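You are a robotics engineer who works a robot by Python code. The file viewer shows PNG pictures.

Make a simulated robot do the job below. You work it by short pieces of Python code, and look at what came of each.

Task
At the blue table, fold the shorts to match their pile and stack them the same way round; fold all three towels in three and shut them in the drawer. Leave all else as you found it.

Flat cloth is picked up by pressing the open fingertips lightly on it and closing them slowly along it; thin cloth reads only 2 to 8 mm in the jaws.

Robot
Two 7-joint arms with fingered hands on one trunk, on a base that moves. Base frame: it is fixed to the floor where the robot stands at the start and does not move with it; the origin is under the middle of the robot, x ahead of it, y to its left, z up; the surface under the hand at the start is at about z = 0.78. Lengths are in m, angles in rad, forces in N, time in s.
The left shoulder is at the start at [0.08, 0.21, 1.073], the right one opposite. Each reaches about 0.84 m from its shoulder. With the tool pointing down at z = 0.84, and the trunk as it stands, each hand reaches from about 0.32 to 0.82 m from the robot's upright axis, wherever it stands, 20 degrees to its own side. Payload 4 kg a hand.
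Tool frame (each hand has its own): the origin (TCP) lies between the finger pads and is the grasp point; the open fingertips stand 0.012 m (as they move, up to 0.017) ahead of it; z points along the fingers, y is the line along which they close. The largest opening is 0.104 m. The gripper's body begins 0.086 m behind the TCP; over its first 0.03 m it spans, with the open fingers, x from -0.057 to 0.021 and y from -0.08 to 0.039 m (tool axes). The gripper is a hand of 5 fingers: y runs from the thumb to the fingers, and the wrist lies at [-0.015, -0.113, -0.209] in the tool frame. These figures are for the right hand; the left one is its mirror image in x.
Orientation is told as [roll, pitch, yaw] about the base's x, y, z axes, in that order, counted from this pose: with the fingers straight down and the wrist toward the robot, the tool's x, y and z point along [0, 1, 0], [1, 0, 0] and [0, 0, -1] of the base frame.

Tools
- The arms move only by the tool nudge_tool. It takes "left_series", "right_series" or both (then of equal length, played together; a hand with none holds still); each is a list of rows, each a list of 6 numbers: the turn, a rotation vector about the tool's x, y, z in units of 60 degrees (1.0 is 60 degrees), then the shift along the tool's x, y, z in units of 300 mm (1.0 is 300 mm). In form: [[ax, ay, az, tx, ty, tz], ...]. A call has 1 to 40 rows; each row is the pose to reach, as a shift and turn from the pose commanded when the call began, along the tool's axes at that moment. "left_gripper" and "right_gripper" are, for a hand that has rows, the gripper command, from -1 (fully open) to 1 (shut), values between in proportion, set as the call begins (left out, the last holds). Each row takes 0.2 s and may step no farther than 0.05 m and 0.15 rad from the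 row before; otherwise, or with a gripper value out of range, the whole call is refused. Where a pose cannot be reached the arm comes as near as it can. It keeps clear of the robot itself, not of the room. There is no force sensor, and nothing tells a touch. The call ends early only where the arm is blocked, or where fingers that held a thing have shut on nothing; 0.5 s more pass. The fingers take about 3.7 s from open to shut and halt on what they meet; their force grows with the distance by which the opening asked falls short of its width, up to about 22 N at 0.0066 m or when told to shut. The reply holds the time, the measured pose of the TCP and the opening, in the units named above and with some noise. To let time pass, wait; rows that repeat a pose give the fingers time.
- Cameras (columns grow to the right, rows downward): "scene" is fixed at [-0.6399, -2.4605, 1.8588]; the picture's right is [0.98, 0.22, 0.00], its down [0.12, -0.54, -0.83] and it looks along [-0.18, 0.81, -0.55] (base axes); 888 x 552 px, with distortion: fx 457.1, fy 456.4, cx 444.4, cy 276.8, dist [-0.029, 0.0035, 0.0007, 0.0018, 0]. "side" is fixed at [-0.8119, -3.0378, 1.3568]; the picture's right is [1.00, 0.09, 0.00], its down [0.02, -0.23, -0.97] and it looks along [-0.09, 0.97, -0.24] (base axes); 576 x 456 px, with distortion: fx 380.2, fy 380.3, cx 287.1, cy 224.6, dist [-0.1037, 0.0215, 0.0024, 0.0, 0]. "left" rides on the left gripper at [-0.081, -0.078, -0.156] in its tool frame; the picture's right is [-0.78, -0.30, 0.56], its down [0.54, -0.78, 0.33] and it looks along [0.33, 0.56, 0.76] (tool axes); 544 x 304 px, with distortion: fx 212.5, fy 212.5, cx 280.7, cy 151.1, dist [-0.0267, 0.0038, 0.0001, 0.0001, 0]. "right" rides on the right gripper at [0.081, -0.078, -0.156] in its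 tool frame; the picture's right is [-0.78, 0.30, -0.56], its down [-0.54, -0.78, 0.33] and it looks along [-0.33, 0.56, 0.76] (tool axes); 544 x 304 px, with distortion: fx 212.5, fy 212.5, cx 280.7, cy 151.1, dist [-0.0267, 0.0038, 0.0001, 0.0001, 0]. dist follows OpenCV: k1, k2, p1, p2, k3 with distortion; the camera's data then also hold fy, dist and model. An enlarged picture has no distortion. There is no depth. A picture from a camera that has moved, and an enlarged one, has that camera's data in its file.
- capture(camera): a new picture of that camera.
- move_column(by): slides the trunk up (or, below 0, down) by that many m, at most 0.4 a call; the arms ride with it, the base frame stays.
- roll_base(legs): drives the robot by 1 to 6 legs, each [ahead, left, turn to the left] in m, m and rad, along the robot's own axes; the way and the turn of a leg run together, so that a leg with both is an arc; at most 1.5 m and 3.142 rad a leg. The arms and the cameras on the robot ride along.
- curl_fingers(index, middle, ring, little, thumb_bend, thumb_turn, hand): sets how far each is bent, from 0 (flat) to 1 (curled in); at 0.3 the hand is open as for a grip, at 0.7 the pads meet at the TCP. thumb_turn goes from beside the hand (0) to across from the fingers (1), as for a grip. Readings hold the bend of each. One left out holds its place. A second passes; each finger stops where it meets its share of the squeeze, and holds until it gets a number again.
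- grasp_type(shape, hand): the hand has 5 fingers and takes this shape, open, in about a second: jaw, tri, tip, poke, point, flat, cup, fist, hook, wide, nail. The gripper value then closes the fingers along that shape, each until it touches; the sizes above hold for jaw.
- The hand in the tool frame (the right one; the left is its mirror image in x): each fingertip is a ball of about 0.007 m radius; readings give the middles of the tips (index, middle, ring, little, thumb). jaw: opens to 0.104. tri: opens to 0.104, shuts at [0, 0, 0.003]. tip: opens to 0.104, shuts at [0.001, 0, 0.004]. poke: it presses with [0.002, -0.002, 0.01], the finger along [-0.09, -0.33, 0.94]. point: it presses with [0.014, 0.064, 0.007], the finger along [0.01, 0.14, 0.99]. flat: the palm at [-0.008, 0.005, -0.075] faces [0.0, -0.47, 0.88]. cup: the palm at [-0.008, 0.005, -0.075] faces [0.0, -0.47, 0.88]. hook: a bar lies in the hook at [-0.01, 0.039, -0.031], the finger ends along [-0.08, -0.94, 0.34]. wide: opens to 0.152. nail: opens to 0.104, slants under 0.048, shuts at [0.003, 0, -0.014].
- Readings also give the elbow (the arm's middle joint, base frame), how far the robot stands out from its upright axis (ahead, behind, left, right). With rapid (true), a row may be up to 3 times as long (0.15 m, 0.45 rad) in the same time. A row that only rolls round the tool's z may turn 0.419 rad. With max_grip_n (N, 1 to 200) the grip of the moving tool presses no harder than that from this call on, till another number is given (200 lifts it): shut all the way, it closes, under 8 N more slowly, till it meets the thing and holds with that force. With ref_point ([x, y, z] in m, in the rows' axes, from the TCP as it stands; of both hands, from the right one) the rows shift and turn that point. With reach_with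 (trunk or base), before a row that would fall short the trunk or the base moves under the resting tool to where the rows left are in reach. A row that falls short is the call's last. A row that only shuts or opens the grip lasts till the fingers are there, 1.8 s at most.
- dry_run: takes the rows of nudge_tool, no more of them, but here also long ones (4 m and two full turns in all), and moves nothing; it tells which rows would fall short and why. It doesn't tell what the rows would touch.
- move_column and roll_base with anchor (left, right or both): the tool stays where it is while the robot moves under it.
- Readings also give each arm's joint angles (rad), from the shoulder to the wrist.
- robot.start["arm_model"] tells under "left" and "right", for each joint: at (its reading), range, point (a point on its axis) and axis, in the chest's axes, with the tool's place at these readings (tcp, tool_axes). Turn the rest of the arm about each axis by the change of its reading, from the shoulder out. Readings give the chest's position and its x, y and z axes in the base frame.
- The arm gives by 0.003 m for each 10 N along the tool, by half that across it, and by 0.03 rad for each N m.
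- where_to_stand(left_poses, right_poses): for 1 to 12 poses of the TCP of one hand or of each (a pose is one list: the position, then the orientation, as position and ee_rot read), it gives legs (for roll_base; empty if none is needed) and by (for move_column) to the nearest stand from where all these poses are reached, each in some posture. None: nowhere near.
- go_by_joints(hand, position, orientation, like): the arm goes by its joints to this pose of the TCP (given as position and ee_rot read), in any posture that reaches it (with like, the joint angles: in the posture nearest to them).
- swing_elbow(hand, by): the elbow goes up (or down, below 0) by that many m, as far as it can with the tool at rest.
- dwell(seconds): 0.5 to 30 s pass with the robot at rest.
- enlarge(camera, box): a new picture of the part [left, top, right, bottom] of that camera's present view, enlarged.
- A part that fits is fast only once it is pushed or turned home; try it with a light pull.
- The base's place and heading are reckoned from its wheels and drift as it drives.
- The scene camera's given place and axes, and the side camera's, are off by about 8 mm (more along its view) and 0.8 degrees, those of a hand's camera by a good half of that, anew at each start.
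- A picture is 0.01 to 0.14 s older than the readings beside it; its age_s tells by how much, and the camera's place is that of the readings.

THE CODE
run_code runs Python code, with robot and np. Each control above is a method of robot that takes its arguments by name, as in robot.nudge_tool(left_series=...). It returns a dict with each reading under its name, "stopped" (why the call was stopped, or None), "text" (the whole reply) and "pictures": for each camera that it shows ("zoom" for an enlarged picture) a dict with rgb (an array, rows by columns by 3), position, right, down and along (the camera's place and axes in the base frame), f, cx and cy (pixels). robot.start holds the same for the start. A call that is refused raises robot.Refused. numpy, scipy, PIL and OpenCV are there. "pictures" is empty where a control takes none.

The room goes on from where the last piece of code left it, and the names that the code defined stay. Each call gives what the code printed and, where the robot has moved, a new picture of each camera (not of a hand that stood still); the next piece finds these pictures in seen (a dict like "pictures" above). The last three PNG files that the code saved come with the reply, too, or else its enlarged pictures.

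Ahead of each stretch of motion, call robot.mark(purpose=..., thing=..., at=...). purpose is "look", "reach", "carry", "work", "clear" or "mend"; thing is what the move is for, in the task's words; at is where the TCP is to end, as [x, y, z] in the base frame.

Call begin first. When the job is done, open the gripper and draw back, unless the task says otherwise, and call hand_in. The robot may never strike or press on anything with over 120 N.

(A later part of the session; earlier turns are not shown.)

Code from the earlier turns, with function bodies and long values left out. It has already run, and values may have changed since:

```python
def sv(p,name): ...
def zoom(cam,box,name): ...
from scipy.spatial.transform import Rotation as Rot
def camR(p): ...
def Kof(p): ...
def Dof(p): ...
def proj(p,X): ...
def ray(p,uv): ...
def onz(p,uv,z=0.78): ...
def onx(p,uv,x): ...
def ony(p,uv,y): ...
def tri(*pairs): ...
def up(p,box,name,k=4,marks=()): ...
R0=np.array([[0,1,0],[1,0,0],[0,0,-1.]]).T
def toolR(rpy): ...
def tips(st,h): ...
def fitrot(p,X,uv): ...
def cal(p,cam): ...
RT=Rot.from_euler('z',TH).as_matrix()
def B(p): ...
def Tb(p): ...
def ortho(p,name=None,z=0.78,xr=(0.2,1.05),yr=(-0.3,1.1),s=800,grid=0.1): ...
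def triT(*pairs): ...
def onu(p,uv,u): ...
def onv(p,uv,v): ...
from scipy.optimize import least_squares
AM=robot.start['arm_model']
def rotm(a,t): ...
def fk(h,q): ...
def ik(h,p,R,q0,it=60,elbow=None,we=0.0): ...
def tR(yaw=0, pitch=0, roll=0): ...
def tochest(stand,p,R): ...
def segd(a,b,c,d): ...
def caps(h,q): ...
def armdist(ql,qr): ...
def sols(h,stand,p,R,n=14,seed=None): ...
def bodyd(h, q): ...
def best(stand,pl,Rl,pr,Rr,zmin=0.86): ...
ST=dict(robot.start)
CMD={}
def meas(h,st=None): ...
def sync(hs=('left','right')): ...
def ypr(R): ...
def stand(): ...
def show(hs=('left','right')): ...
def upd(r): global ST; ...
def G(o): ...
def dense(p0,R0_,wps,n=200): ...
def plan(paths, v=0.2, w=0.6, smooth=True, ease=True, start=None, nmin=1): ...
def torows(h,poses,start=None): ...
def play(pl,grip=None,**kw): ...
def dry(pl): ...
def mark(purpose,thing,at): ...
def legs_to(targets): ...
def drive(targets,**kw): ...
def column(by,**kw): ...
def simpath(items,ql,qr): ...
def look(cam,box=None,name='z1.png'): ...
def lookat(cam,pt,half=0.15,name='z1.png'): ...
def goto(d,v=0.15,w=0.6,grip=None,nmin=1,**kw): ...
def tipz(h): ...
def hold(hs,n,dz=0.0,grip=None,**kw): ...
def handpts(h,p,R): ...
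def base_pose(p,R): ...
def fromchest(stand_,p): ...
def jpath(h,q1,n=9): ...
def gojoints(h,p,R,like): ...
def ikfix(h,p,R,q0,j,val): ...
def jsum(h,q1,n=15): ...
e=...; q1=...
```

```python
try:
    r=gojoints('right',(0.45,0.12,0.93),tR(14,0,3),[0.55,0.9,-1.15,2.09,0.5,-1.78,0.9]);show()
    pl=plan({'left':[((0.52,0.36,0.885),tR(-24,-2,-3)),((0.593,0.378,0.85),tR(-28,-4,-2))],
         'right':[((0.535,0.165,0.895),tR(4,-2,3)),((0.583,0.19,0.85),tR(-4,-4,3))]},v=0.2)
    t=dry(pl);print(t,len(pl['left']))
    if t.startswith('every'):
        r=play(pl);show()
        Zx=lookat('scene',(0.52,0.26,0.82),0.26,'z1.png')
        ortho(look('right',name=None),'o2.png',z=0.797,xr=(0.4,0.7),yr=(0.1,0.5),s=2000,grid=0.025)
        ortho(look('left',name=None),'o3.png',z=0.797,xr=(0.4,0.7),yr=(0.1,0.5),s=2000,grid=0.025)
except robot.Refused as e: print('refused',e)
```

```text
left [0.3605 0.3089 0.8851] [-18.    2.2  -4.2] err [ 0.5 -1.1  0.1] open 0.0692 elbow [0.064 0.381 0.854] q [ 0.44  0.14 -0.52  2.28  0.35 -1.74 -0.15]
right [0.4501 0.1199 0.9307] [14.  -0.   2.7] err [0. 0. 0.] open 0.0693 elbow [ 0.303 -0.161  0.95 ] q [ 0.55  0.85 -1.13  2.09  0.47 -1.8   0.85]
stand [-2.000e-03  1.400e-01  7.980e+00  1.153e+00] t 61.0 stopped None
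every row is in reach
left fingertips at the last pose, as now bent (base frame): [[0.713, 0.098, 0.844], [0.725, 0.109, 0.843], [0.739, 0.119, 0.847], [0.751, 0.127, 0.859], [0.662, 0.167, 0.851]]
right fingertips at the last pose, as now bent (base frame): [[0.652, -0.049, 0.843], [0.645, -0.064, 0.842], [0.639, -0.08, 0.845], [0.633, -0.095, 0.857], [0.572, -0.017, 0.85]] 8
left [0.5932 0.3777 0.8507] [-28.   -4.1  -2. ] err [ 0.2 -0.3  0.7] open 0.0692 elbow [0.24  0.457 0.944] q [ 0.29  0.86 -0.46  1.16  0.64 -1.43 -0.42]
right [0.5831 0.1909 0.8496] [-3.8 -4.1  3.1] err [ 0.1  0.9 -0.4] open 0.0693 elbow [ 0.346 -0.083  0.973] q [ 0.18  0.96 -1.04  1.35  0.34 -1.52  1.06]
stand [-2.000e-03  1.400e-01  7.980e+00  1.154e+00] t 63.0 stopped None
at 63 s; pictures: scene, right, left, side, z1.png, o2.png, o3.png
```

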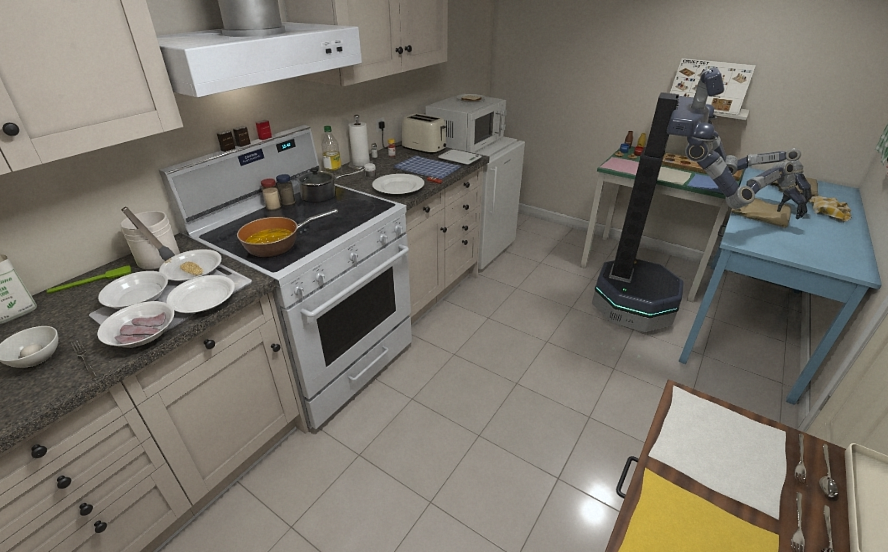

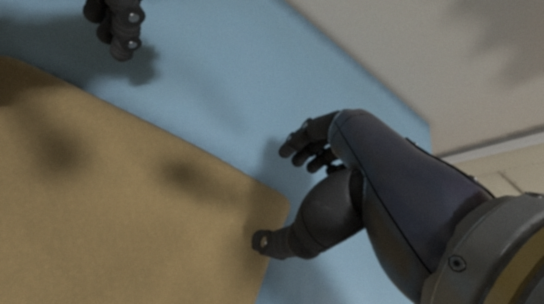

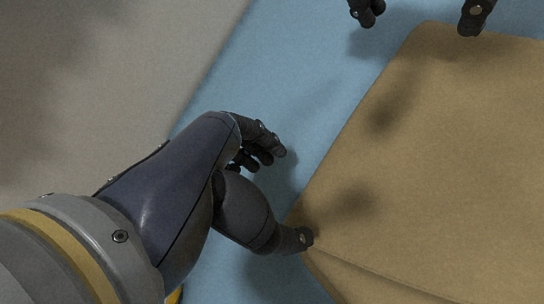

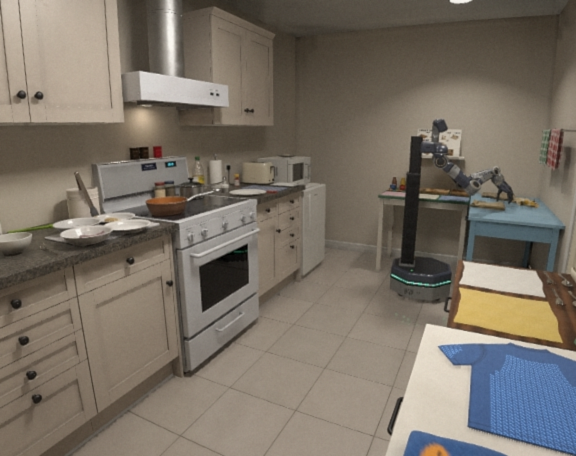

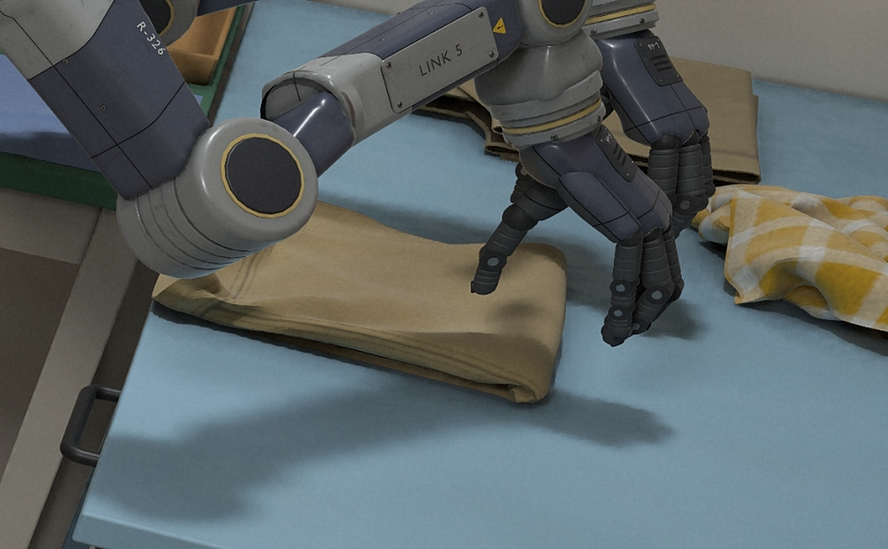

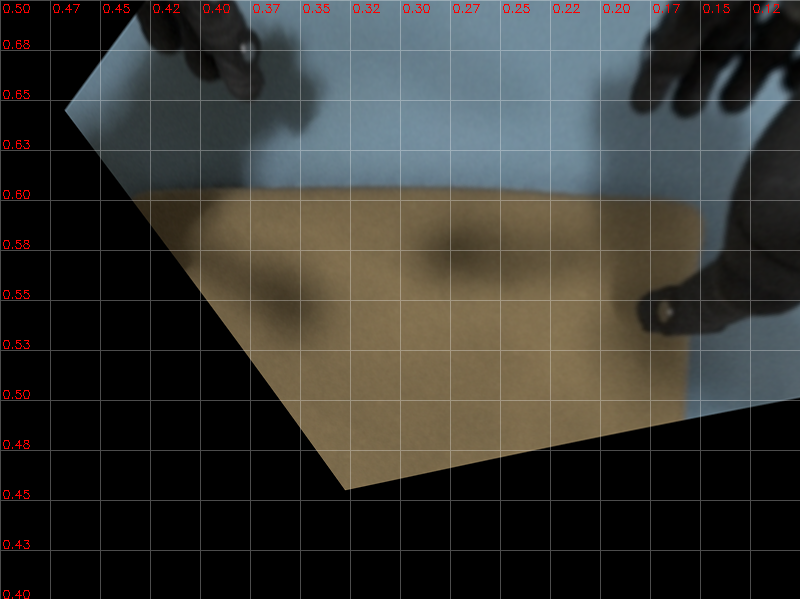

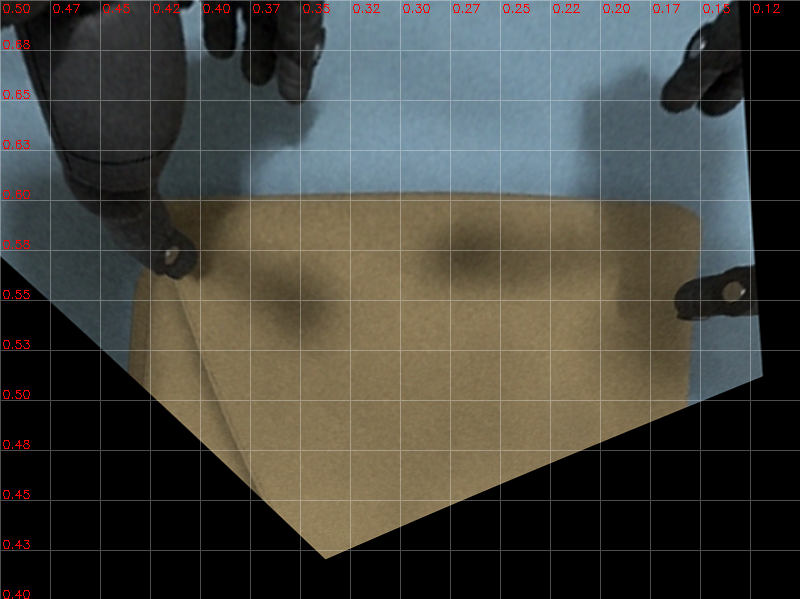

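```python
pl=plan({'left':[((0.589,0.368,0.82),None),((0.589,0.368,0.793),None)],
         'right':[((0.582,0.19,0.82),None),((0.582,0.19,0.793),None)]},v=0.07)
r=play(pl);show();print(tipz('left'),tipz('right'))
def pinch(hs,back=0.015,n=12,dz=0.0,g=1,**kw):
    pl={}
    for h in hs:
        p,R=CMD[h];y=R[:,1].copy();y[2]=0;y/=np.linalg.norm(y)
        b=back[h] if isinstance(back,dict) else back
        pl[h]=[(p-y*b*min(1,(i+1)/(n-1))+np.array([0,0,dz])*min(1,(i+1)/(n-1)),R) for i in range(n)]
    return play(pl,grip={h:g for h in hs},**kw)
mark('carry','shorts',(0.497,0.93,0.835))
r=pinch(['left','right'],0.015,13);show();print(ST['left_fingertips'],ST['right_fingertips'])
lookat('left',CMD['left'][0],0.08,'z1.png');lookat('right',CMD['right'][0],0.08,'z2.png');lookat('scene',(0.52,0.26,0.82),0.2,'z3.png');
```

```text
left [0.589  0.3672 0.7952] [-27.9  -4.1  -1.8] err [-0.  -0.8  2.2] open 0.0692 elbow [0.223 0.446 0.925] q [ 0.27  0.76 -0.48  1.12  0.61 -1.3  -0.46]
right [0.5821 0.1906 0.7955] [-3.7 -3.8  3.2] err [0.1 0.6 2.5] open 0.0692 elbow [ 0.331 -0.085  0.954] q [ 0.18  0.87 -1.1   1.28  0.28 -1.39  1.09]
stand [-2.000e-03  1.400e-01  7.980e+00  1.154e+00] t 64.6 stopped None
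[0.7819 0.7811 0.7843 0.7969 0.788 ] [0.7818 0.781  0.7843 0.7967 0.7887]
left [0.5769 0.3734 0.7968] [-27.9  -4.   -1.8] err [ 1.1 -1.6  3.8] open 0.0084 elbow [0.214 0.448 0.918] q [ 0.3   0.73 -0.48  1.18  0.61 -1.33 -0.46]
right [0.5667 0.1928 0.7967] [-3.7 -4.1  3.4] err [-0.4  1.8  3.7] open 0.0106 elbow [ 0.326 -0.087  0.948] q [ 0.2   0.85 -1.11  1.33  0.26 -1.42  1.11]
stand [-2.000e-03  1.400e-01  7.980e+00  1.154e+00] t 67.6 stopped None
[[-0.0056, 0.0026, 0.0039], [0.0105, 0.0, 0.0046], [0.027, -0.0002, -0.0005], [0.0431, 0.0432, -0.012], [-0.0007, -0.0244, 0.0028]] [[0.0054, 0.0003, 0.0031], [-0.0111, 0.0005, 0.0029], [-0.0276, 0.0014, 0.001], [-0.0426, 0.0427, -0.012], [-0.0007, -0.0241, 0.0032]]
at 68 s; pictures: scene, right, left, side, z1.png, z2.png, z3.png
```

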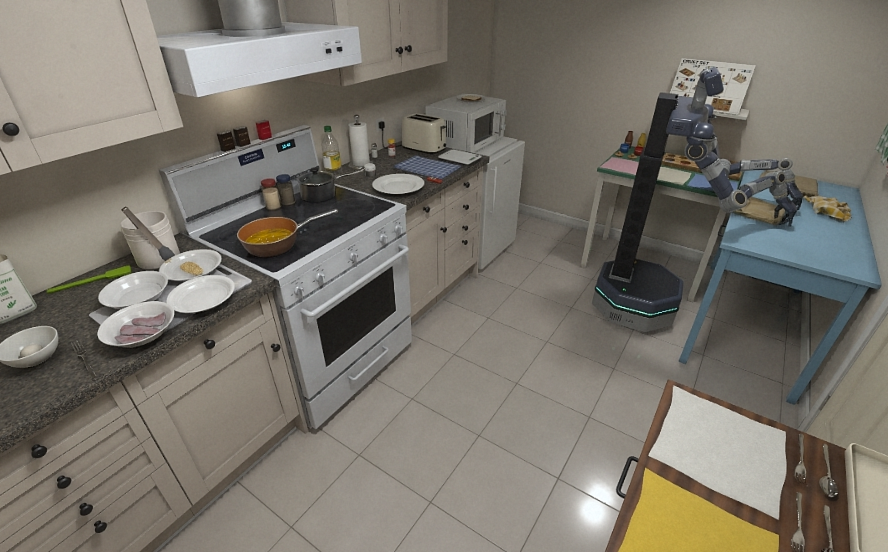

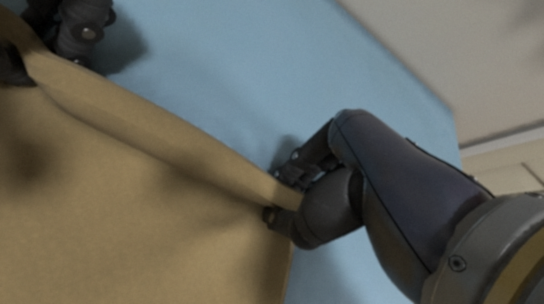

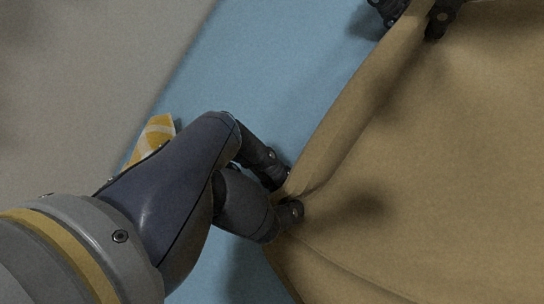

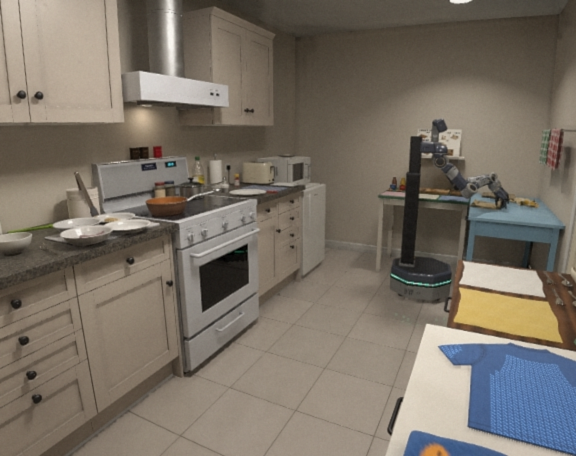

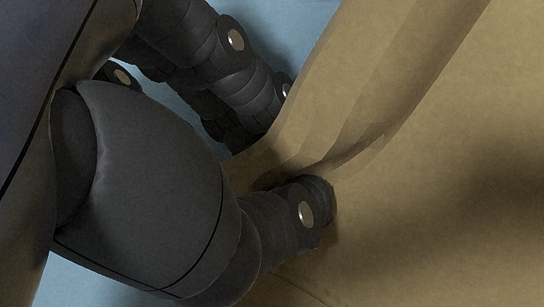

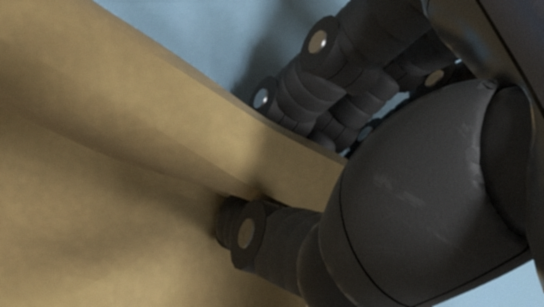

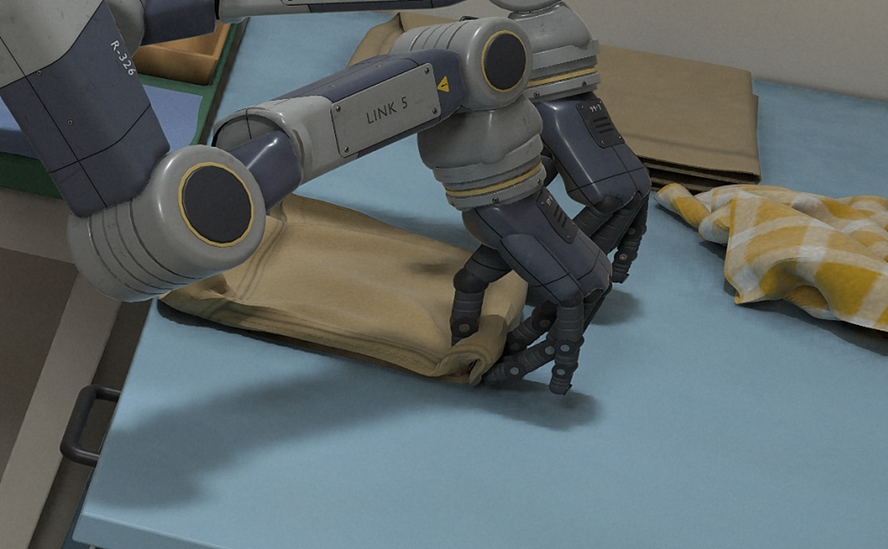

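```python
D_=(-0.015,0.43,58,1.153)
def ride(p,R,frm,to):
    pc,Rc=tochest(frm,p,R);return fromchest(to,pc),Rot.from_euler('z',to[2],degrees=True).as_matrix()@Rc
cl=((0.503,0.63,1.11),tR(42,22));cr=((0.684,0.63,1.11),tR(62,22))
sl=ride(*cl,D_,stand());sr=ride(*cr,D_,stand());print(sl[0],ypr(sl[1]),sr[0],ypr(sr[1]))
pl=plan({'left':[((0.565,0.368,0.85),tR(-28,0,-2)),((0.535,0.31,1.0),tR(-24,12)),((0.515,0.14,1.10),tR(-16,20)),sl],
         'right':[((0.556,0.187,0.85),tR(-4,0,3)),((0.54,0.129,1.0),tR(-1,12)),((0.57,-0.033,1.10),tR(6,20)),sr]},v=0.2)
print(len(pl['left']),np.round([np.linalg.norm(a[0]-b[0]) for a,b in zip(pl['left'],pl['right'])],3))
print(dry(pl))
ql=np.array(ST['left_joint angles']);qr=np.array(ST['right_joint angles'])
items=[(stand(),a[0],a[1],b[0],b[1]) for a,b in list(zip(pl['left'],pl['right']))[::3]]+[(D_,*cl,*cr),(D_,(0.503,0.70,1.06),tR(42,20),(0.684,0.70,1.06),tR(62,20)),(D_,(0.503,0.82,0.94),tR(42,18),(0.684,0.82,0.94),tR(60,18)),(D_,(0.503,0.935,0.835),tR(40,16),(0.684,0.935,0.835),tR(56,16))]
simpath(items,ql,qr)
```

```text
[ 0.4845792  -0.12882319  1.1106    ] [-8. 22. -0.] [ 0.60087535 -0.26751784  1.1106    ] [12. 22. -0.]
19 [0.183 0.181 0.18  0.18  0.181 0.181 0.181 0.181 0.181 0.181 0.181 0.181
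 0.181 0.181 0.181 0.181 0.181 0.181 0.181]
every row is in reach
left fingertips at the last pose, as now bent (base frame): [[0.402, -0.304, 1.108], [0.409, -0.29, 1.108], [0.416, -0.274, 1.111], [0.453, -0.277, 1.138], [0.388, -0.29, 1.102]]
right fingertips at the last pose, as now bent (base frame): [[0.463, -0.464, 1.105], [0.46, -0.482, 1.105], [0.458, -0.498, 1.107], [0.487, -0.518, 1.134], [0.441, -0.468, 1.098]]
[0.57 0.37 0.81] [0.56 0.19 0.81] err 0.000 0.000 arm 0.016 body 0.261 elz 0.92 0.95 [ 0.3  0.7 -0.5  1.2  0.6 -1.4 -0.5] [ 0.2  0.9 -1.1  1.4  0.3 -1.5  1.1]
[0.55 0.35 0.93] [0.55 0.17 0.93] err 0.000 0.000 arm 0.014 body 0.264 elz 0.92 0.98 [ 0.3  0.8 -0.4  1.6  0.6 -1.5 -0.3] [ 0.3  1.  -1.1  1.7  0.2 -1.7  1.1]
[0.53 0.29 1.02] [0.54 0.11 1.02] err 0.000 0.000 arm 0.016 body 0.257 elz 0.94 1.01 [ 0.2  0.9 -0.4  1.8  0.6 -1.6  0. ] [ 0.4  1.1 -1.   1.9  0.3 -1.8  1. ]
[0.52 0.19 1.09] [0.56 0.02 1.09] err 0.000 0.000 arm 0.025 body 0.223 elz 0.99 1.03 [-0.   1.1 -0.5  1.8  0.4 -1.7  0.3] [ 0.7  1.2 -0.8  1.9  0.5 -1.8  0.7]
[0.51 0.08 1.1 ] [ 0.58 -0.08  1.1 ] err 0.000 0.000 arm 0.035 body 0.172 elz 1.02 1.01 [-0.3  1.2 -0.6  1.6  0.2 -1.7  0.6] [ 0.9  1.1 -0.7  1.9  0.8 -1.6  0.3]
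[ 0.5  -0.03  1.11] [ 0.59 -0.18  1.11] err 0.000 0.000 arm 0.045 body 0.099 elz 1.06 1.01 [-0.6  1.3 -0.7  1.3  0.  -1.7  0.8] [ 1.1  1.1 -0.6  1.7  1.  -1.5  0. ]
[ 0.48 -0.13  1.11] [ 0.6  -0.27  1.11] err 0.000 0.000 arm 0.042 body 0.065 elz 1.11 1.03 [-0.9  1.5 -0.8  0.9 -0.  -1.6  1. ] [ 1.1  1.2 -0.5  1.4  1.1 -1.5 -0.3]
[0.5  0.63 1.11] [0.68 0.63 1.11] err 0.000 0.000 arm 0.042 body 0.065 elz 1.11 1.02 [-0.9  1.5 -0.8  0.9 -0.  -1.6  1. ] [ 1.1  1.2 -0.5  1.4  1.1 -1.5 -0.3]
[0.5  0.7  1.06] [0.68 0.7  1.06] err 0.000 0.000 arm 0.042 body 0.123 elz 1.07 1.01 [-0.7  1.3 -0.7  0.9 -0.  -1.5  0.9] [ 1.   1.1 -0.6  1.4  1.  -1.3 -0.2]
[0.5  0.82 0.94] [0.68 0.82 0.94] err 0.000 0.000 arm 0.038 body 0.189 elz 1.02 0.99 [-0.5  1.2 -0.8  0.8 -0.  -1.1  0.9] [ 0.8  1.  -0.7  1.1  0.8 -1.  -0.2]
[0.5  0.94 0.84] [0.68 0.94 0.84] err 0.000 0.000 arm 0.031 body 0.195 elz 1.03 1.03 [-0.5  1.2 -0.7  0.3  0.1 -0.6  0.7] [ 0.3  1.2 -0.7  0.3  0.8 -0.5 -0.2]
at 68 s; pictures: scene, side
```

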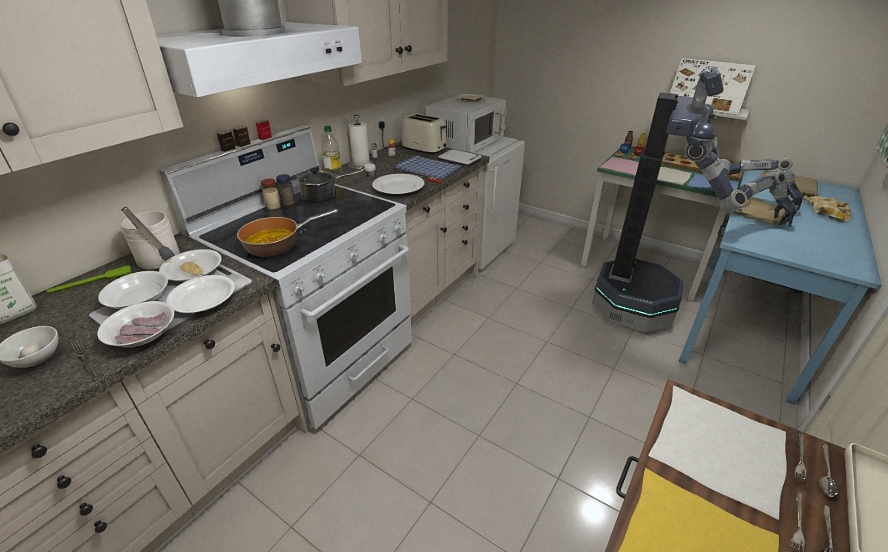

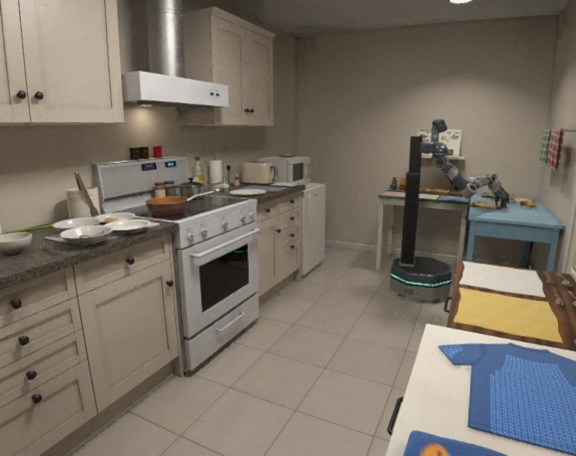

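```python
M_=(-0.05,0.30,35,1.153)
sl=ride(*cl,D_,M_);sr=ride(*cr,D_,M_);print(sl[0],ypr(sl[1]),sr[0],ypr(sr[1]))
def pair(c,ang,half,z):
    a=np.radians(ang);d=np.array([-np.sin(a),np.cos(a)])*half
    return (c[0]+d[0],c[1]+d[1],z),(c[0]-d[0],c[1]-d[1],z)
W=[pair((0.562,0.282),-2,0.0908,0.85),pair((0.535,0.28),0,0.0905,1.0),pair((0.55,0.27),15,0.0905,1.08),pair((0.572,0.257),42,0.0905,1.105)]
pl=plan({'left':[(W[0][0],tR(-28,0,-2)),(W[1][0],tR(-27,12)),(W[2][0],tR(-17,19)),(W[3][0],tR(1,22)),sl],
         'right':[(W[0][1],tR(-4,0,3)),(W[1][1],tR(-3,12)),(W[2][1],tR(6,19)),(W[3][1],tR(22,22)),sr]},v=0.18,w=0.45)
print(len(pl['left']),np.round([np.linalg.norm(a[0]-b[0]) for a,b in zip(pl['left'],pl['right'])],3))
t=dry(pl);print(t)
if t.startswith('every'):
    r=play(pl);show()
    lookat('scene',(0.58,0.26,0.98),0.3,'z1.png');lookat('side',(0.58,0.26,0.98),0.3,'z2.png');
```

```text
[0.50496774 0.28170225 1.11      ] [19. 22. -0.] [0.67157912 0.21097991 1.11      ] [39. 22. -0.]
17 [0.183 0.182 0.181 0.181 0.181 0.181 0.181 0.181 0.181 0.18  0.18  0.18
 0.181 0.181 0.181 0.181 0.181]
every row is in reach
left fingertips at the last pose, as now bent (base frame): [[0.575, 0.071, 1.107], [0.574, 0.086, 1.107], [0.574, 0.104, 1.111], [0.608, 0.118, 1.137], [0.556, 0.077, 1.102]]
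right fingertips at the last pose, as now bent (base frame): [[0.701, -0.045, 1.107], [0.707, -0.062, 1.107], [0.712, -0.077, 1.109], [0.747, -0.082, 1.136], [0.684, -0.057, 1.099]]
left [0.5066 0.2809 1.1105] [19.5 22.5 -0.2] err [ 1.6 -0.8  0.5] open 0.0023 elbow [0.314 0.49  1.104] q [ 0.26  1.44 -1.03  1.89  0.41 -2.02  1.17]
right [0.671  0.2101 1.1107] [39.1 22.   0.3] err [-0.6 -0.8  0.7] open 0.0027 elbow [ 0.394 -0.106  1.075] q [ 0.26  1.35 -0.77  1.26  0.86 -1.19  0.15]
stand [-2.000e-03  1.400e-01  7.980e+00  1.154e+00] t 71.9 stopped None
at 73 s; pictures: scene, right, left, side, z1.png, z2.png
```

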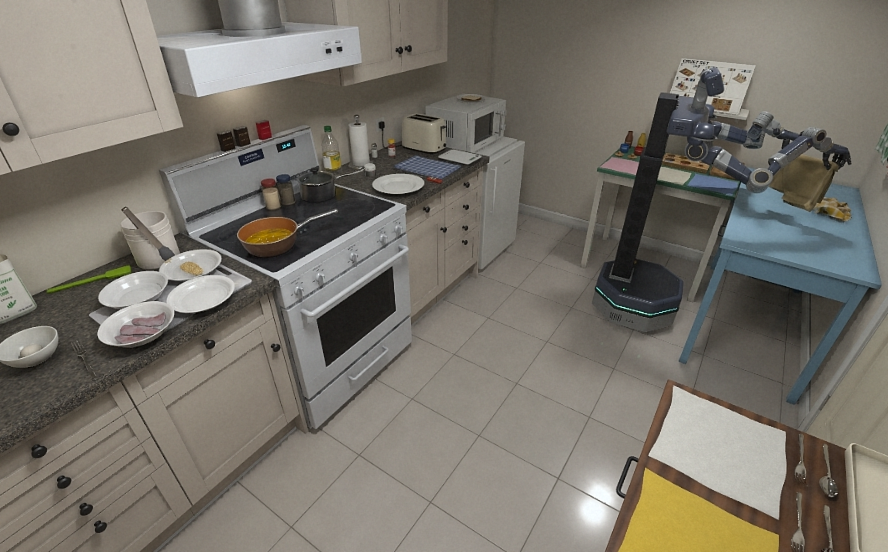

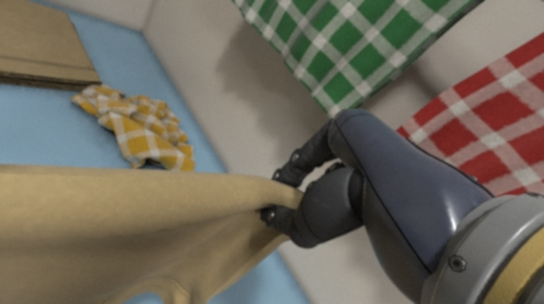

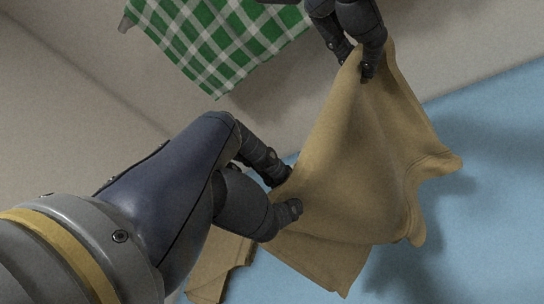

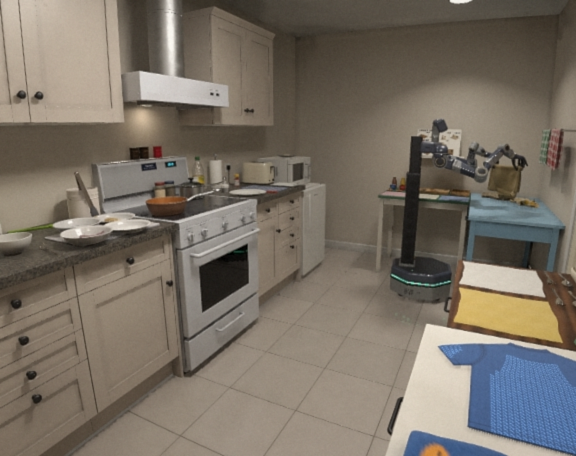

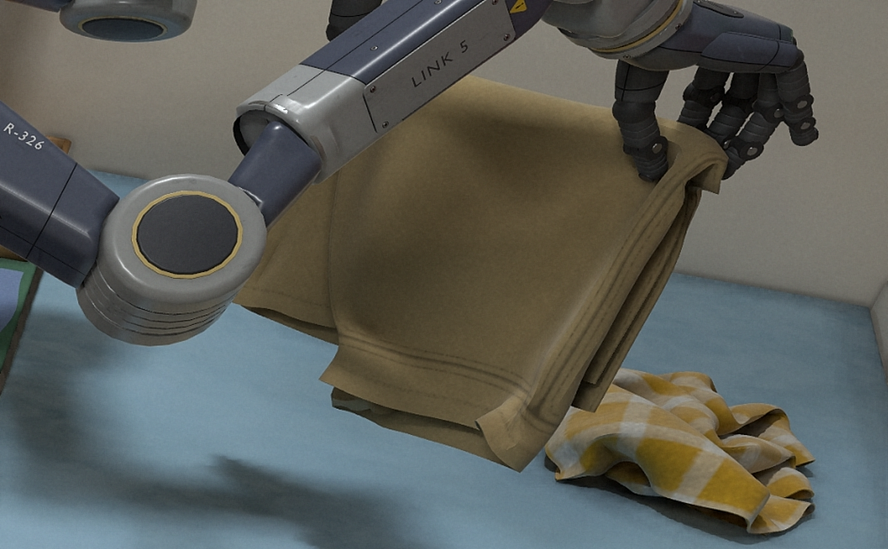

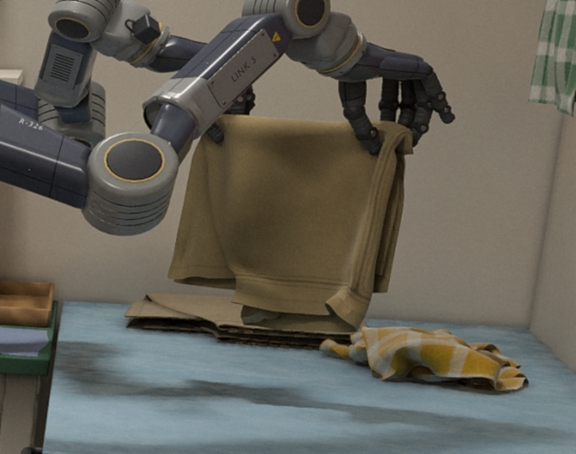

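```python
r=drive([(-0.05,0.30,35)],anchor='both');show()
if not r.get('stopped'):
    r=drive([(-0.02,0.425,58)]);show()
    Zx=lookat('scene',(0.58,0.65,0.93),0.35,'z1.png');Zy=lookat('side',(0.58,0.65,0.95),0.35,'z2.png');
```

```text
left [0.5064 0.279  1.1111] [18.8 22.3 -0.1] err [0. 0. 0.] open 0.0023 elbow [0.195 0.486 1.162] q [-0.78  1.62 -1.19  0.89  0.36 -1.57  1.18]
right [0.6701 0.2068 1.11  ] [38.9 22.1  0.4] err [0. 0. 0.] open 0.0027 elbow [0.362 0.023 1.023] q [ 1.16  1.18 -0.48  1.44  1.11 -1.47 -0.28]
stand [-0.05   0.304 34.85   1.153] t 80.3 stopped None
left [0.5026 0.6195 1.1114] [42.  22.5 -0.1] err [0. 0. 0.] open 0.0023 elbow [0.134 0.688 1.162] q [-0.78  1.63 -1.19  0.88  0.36 -1.57  1.19]
right [0.6799 0.6155 1.1105] [61.9 22.   0.4] err [0. 0. 0.] open 0.0027 elbow [0.467 0.326 1.023] q [ 1.16  1.18 -0.48  1.45  1.11 -1.47 -0.28]
stand [-2.000e-02  4.220e-01  5.754e+01  1.153e+00] t 82.5 stopped None
at 84 s; pictures: scene, right, left, side, z1.png, z2.png
```

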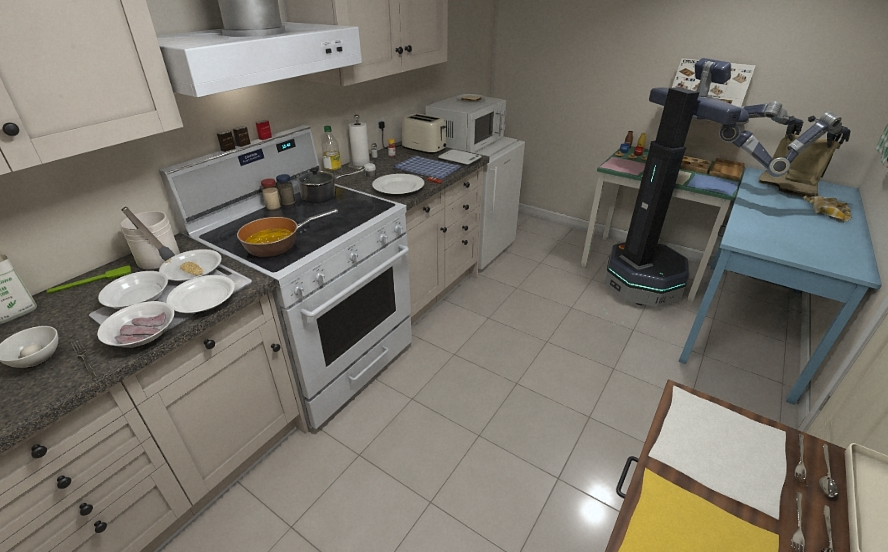

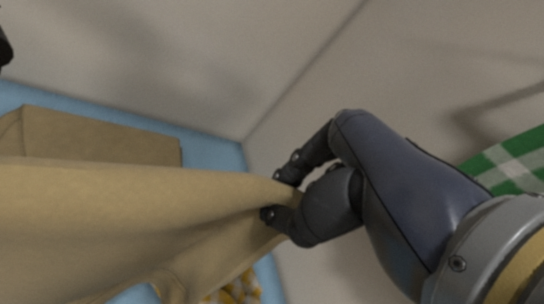

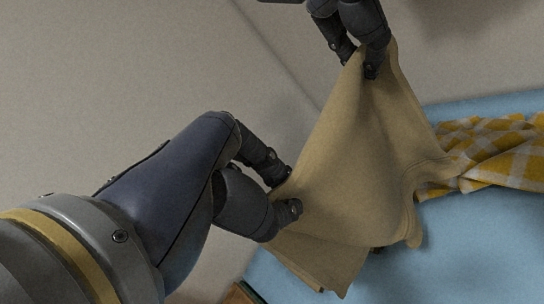

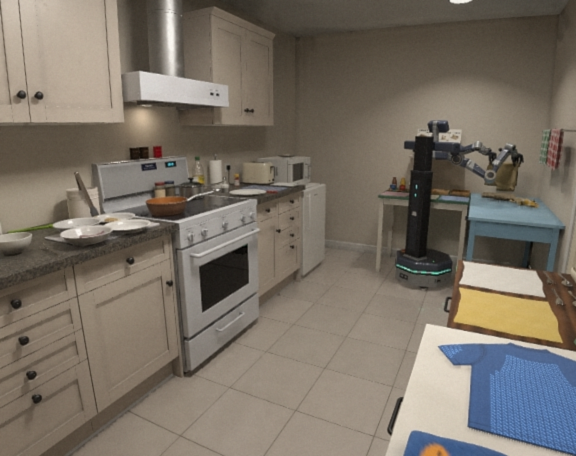

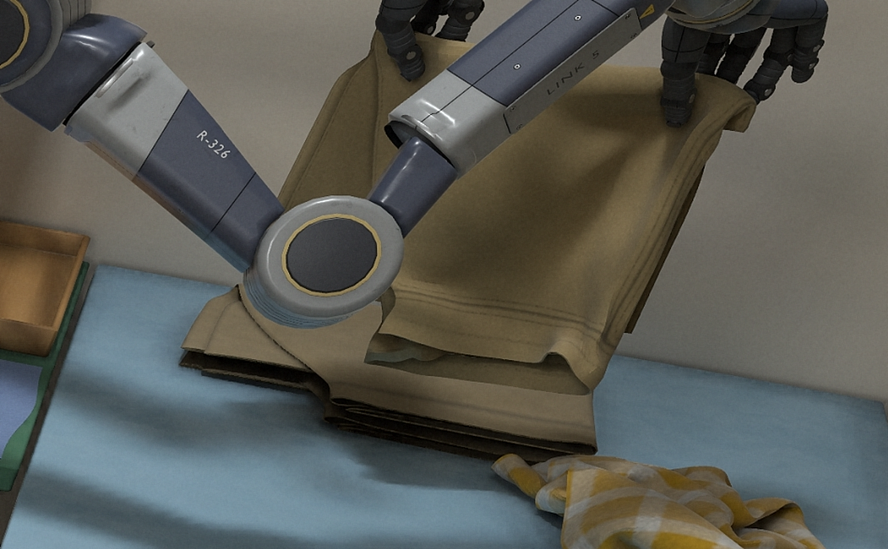

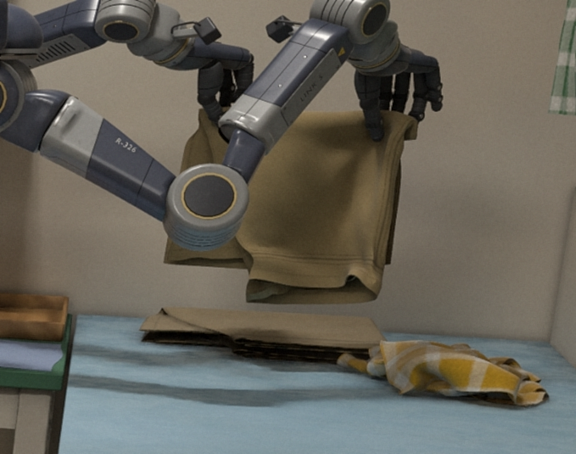

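```python
R_=seen['right'];L_=seen['left']
print('pile fold corners',Tb(onz(R_,(24,106),0.808)).round(3),Tb(onz(R_,(180,138),0.808)).round(3),'table corner',Tb(onz(R_,(242,143),0.7815)).round(3),Tb(onz(R_,(0,81),0.7815)).round(3))
print('L table corner',Tb(onz(L_,(243,276),0.7815)).round(3), Tb(onz(L_,(500,90),0.7815)).round(3))
print('waist bottom right',triT((Zx,(592,392)),(Zy,(376,298)),(L_,(462,168))),'left',triT((Zx,(366,362)),(Zy,(247,302)),(L_,(420,247))))
print('hem right',triT((Zx,(632,333)),(Zy,(391,264))),'hem left',triT((Zy,(165,263)),(L_,(343,297))))
T=np.vstack([tips(ST,'left'),tips(ST,'right')])
up(Zx,[340,0,860,160],'a.png',2,proj(Zx,T));up(Zy,[170,30,470,170],'b.png',3,proj(Zy,T))
ortho(R_,'o2.png',z=0.808,xr=(0.3,1.0),yr=(0.55,1.1),s=1200,grid=0.05);
```

```text
pile fold corners [0.447 0.944 0.808] [0.72  0.95  0.808] table corner [0.948 1.019 0.782] [0.396 1.021 0.781]
L table corner [0.348 1.015 0.781] [0.966 0.534 0.781]
waist bottom right (array([0.692, 0.552, 0.887]), array([0.0062, 0.0012, 0.0051])) left (array([0.55 , 0.585, 0.87 ]), array([0.0035, 0.0059, 0.0078]))
hem right (array([0.709, 0.61 , 0.926]), array([0.0015, 0.0015])) hem left (array([0.446, 0.648, 0.906]), array([0.0033, 0.0033]))
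at 84 s; pictures: a.png, b.png, o2.png
```

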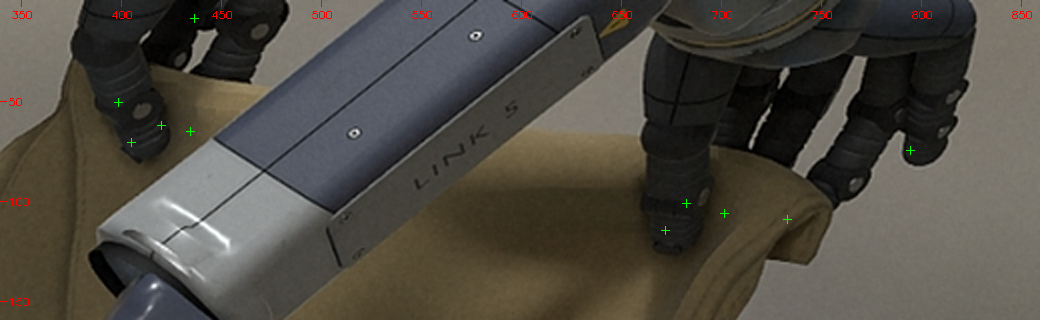

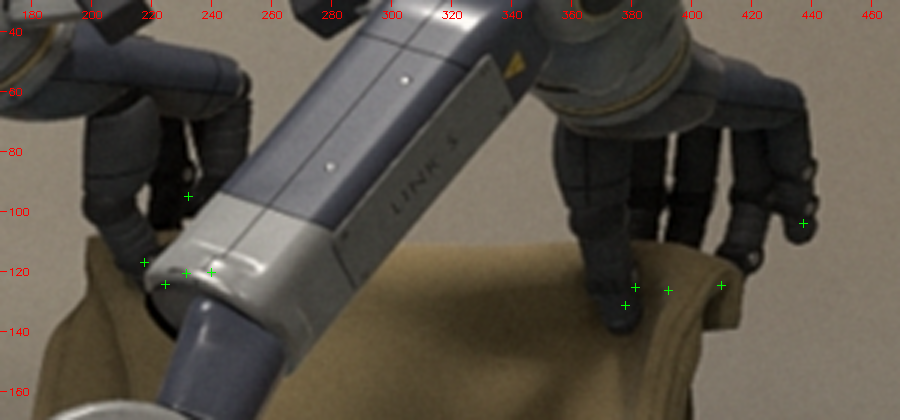

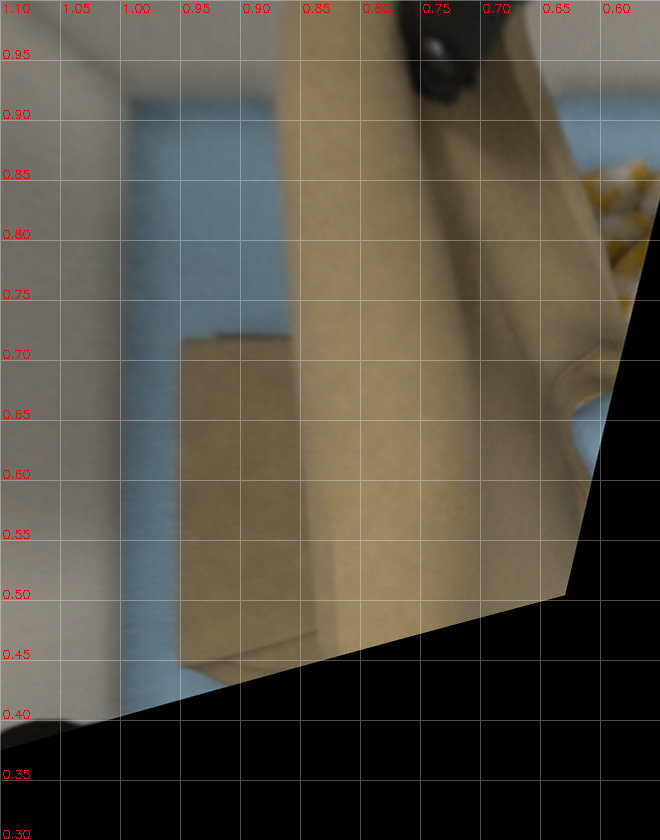

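```python
def lay(pts):
    return {'left':[((0.501,v,z),tR(yl,pt)) for v,z,yl,yr,pt in pts],'right':[((0.679,v,z),tR(yr,pt)) for v,z,yl,yr,pt in pts]}
PT=[(0.688,1.045,42,62,20),(0.715,1.008,42,62,19),(0.772,0.988,42,61,18),(0.85,0.91,42,60,17),(0.928,0.836,40,56,17)]
pl=plan(lay(PT),v=0.12,smooth=False)
print(dry(pl))
ql=np.array(ST['left_joint angles']);qr=np.array(ST['right_joint angles'])
for a,b in list(zip(pl['left'],pl['right']))[::3]+[(pl['left'][-1],pl['right'][-1])]:
    ql,e=ik('left',*tochest(stand(),*a),ql);qr,e2=ik('right',*tochest(stand(),*b),qr)
    print(a[0].round(3),round(e,4),round(e2,4),fromchest(stand(),fk('left',ql)[2][3]).round(2),fromchest(stand(),fk('left',ql)[2][5]).round(2),ql[3].round(2),qr[3].round(2))
```

```text
every row is in reach
left fingertips at the last pose, as now bent (base frame): [[0.809, 0.674, 0.834], [0.805, 0.688, 0.833], [0.795, 0.706, 0.837], [0.825, 0.731, 0.861], [0.79, 0.674, 0.83]]
right fingertips at the last pose, as now bent (base frame): [[0.968, 0.619, 0.834], [0.976, 0.609, 0.833], [0.988, 0.592, 0.836], [1.025, 0.599, 0.861], [0.954, 0.605, 0.828]]
[0.502 0.628 1.103] 0.0 0.0 [0.13 0.69 1.16] [0.36 0.52 1.25] 0.86 1.42
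[0.501 0.677 1.056] 0.0001 0.0001 [0.12 0.73 1.13] [0.36 0.57 1.21] 0.93 1.39
[0.501 0.723 1.005] 0.0001 0.0001 [0.1  0.75 1.1 ] [0.36 0.62 1.17] 0.94 1.31
[0.501 0.785 0.975] 0.0001 0.0001 [0.08 0.77 1.09] [0.36 0.68 1.14] 0.88 1.15
[0.501 0.835 0.925] 0.0001 0.0002 [0.07 0.78 1.07] [0.36 0.73 1.09] 0.78 0.96
[0.501 0.886 0.876] 0.0003 0.0 [0.06 0.78 1.06] [0.36 0.79 1.04] 0.6 0.69
[0.501 0.928 0.836] 0.0 0.0001 [0.07 0.77 1.05] [0.36 0.83 1.  ] 0.32 0.31
[0.501 0.928 0.836] 0.0 0.0001 [0.07 0.77 1.05] [0.36 0.83 1.  ] 0.32 0.31
at 87 s; pictures: scene, side
```

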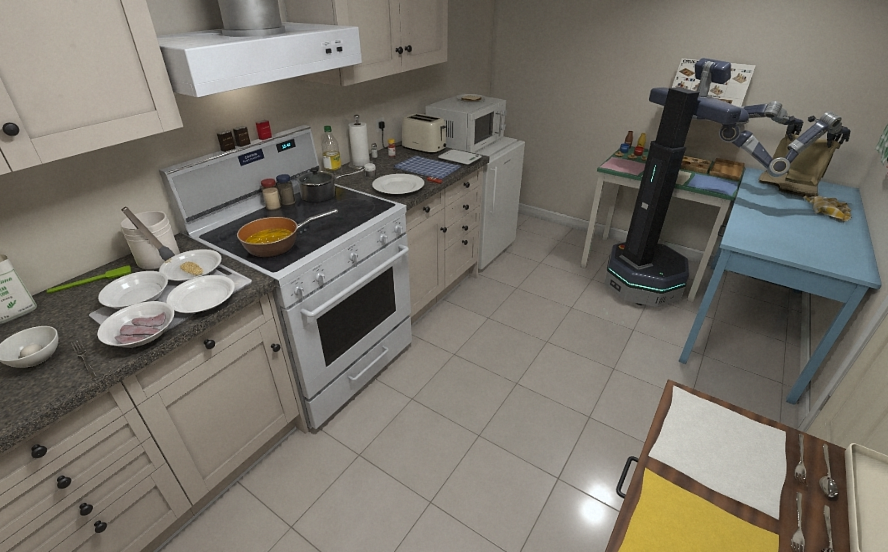

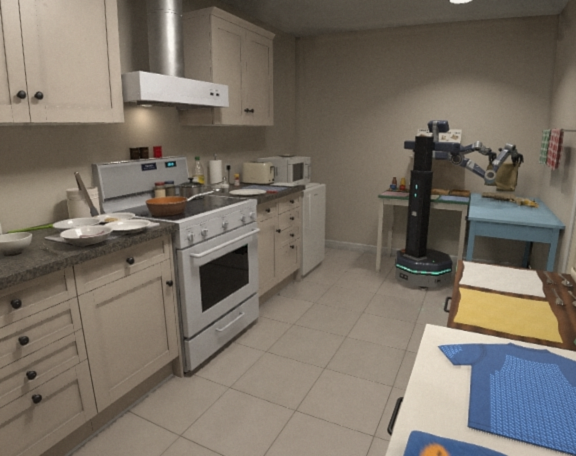

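```python
pl=plan(lay(PT[:3]+[(0.81,0.95,42,60,18)]),v=0.14,smooth=False)
r=play(pl);show()
Zx=lookat('scene',(0.58,0.75,0.88),0.26,'z1.png');Zy=lookat('side',(0.58,0.75,0.9),0.3,'z2.png');
```

```text
left [0.5018 0.8101 0.9504] [41.9 18.3  0.2] err [0.8 0.1 0.4] open 0.0023 elbow [0.073 0.783 1.073] q [-0.4   1.33 -1.21  0.89  0.32 -1.14  1.09]
right [0.6784 0.81   0.9494] [60.  18.1 -0.2] err [-0.6  0.  -0.6] open 0.0025 elbow [0.446 0.428 0.986] q [ 0.75  1.03 -0.68  1.13  0.75 -1.   -0.14]
stand [-2.000e-02  4.220e-01  5.742e+01  1.153e+00] t 89.8 stopped None
at 90 s; pictures: scene, right, left, side, z1.png, z2.png
```

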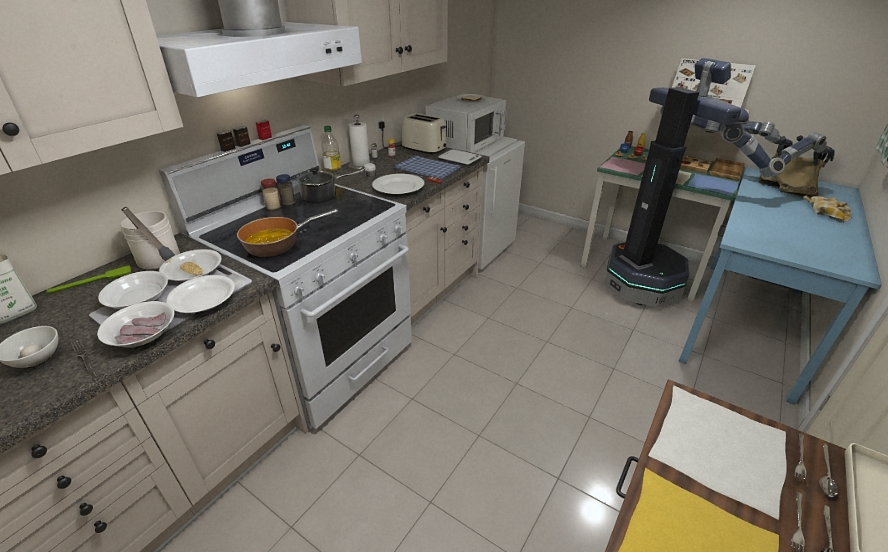

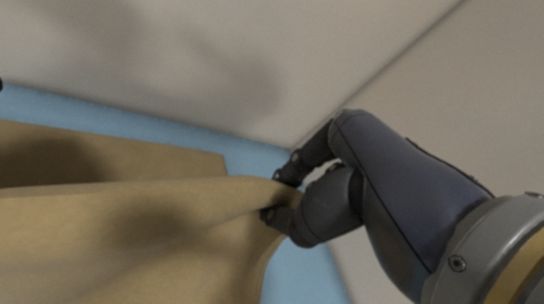

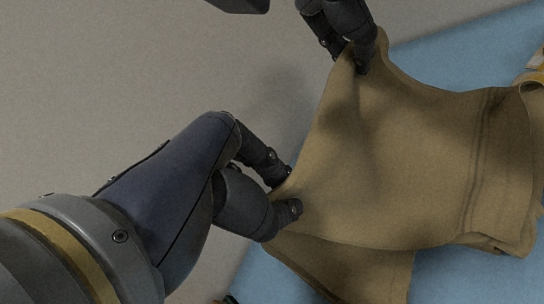

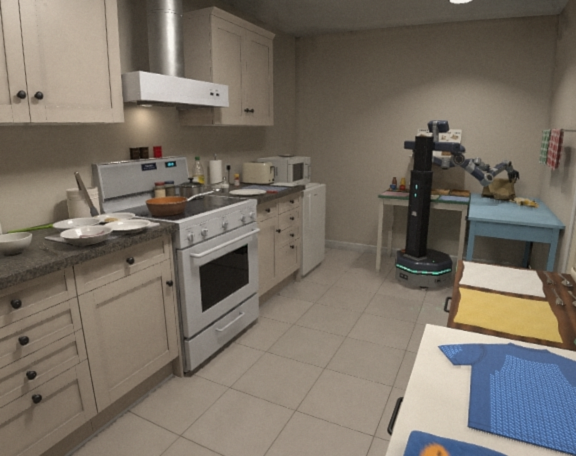

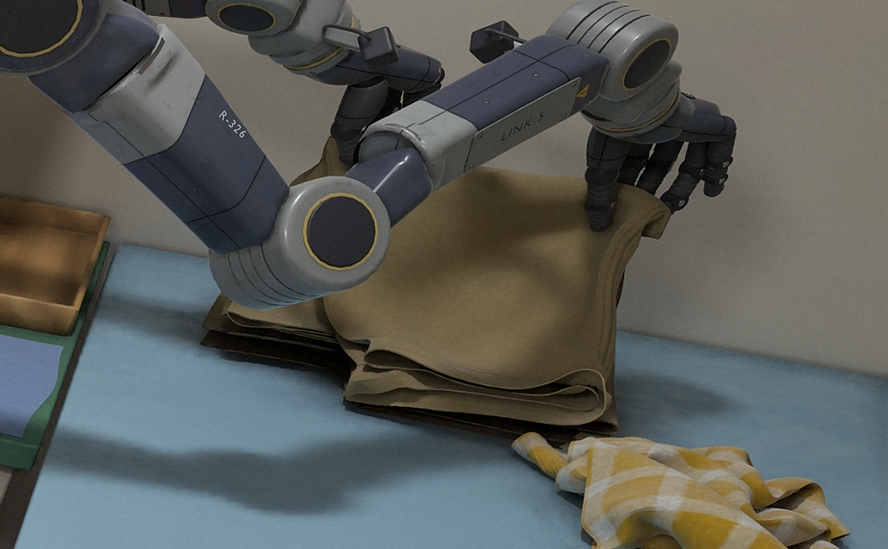

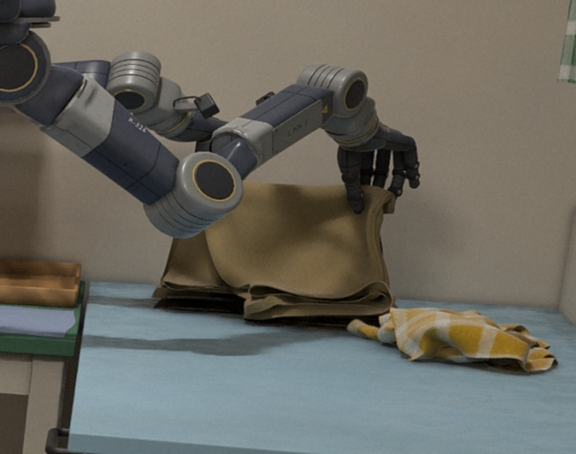

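```python
pl=plan(lay([(0.875,0.89,41,58,17),(0.929,0.836,40,56,17)]),v=0.1,smooth=False)
r=play(pl);show()
Zx=lookat('scene',(0.58,0.8,0.84),0.24,'z1.png')
ortho(look('right',name=None),'o2.png',z=0.815,xr=(0.35,0.85),yr=(0.6,1.05),s=1400,grid=0.05)
ortho(look('left',name=None),'o3.png',z=0.815,xr=(0.35,0.85),yr=(0.6,1.05),s=1400,grid=0.05);
```

```text
left [0.5021 0.9266 0.8392] [40.2 17.   0. ] err [ 1.1 -2.4  3.2] open 0.0023 elbow [0.067 0.778 1.047] q [-0.4   1.23 -1.18  0.4   0.41 -0.63  0.87]
right [0.6795 0.9271 0.8395] [56.2 17.2 -0.3] err [ 0.5 -1.9  3.5] open 0.0021 elbow [0.419 0.533 1.017] q [ 0.34  1.15 -0.66  0.41  0.7  -0.54 -0.14]
stand [-2.000e-02  4.220e-01  5.742e+01  1.153e+00] t 92.7 stopped None
at 93 s; pictures: scene, right, left, side, z1.png, o2.png, o3.png
```

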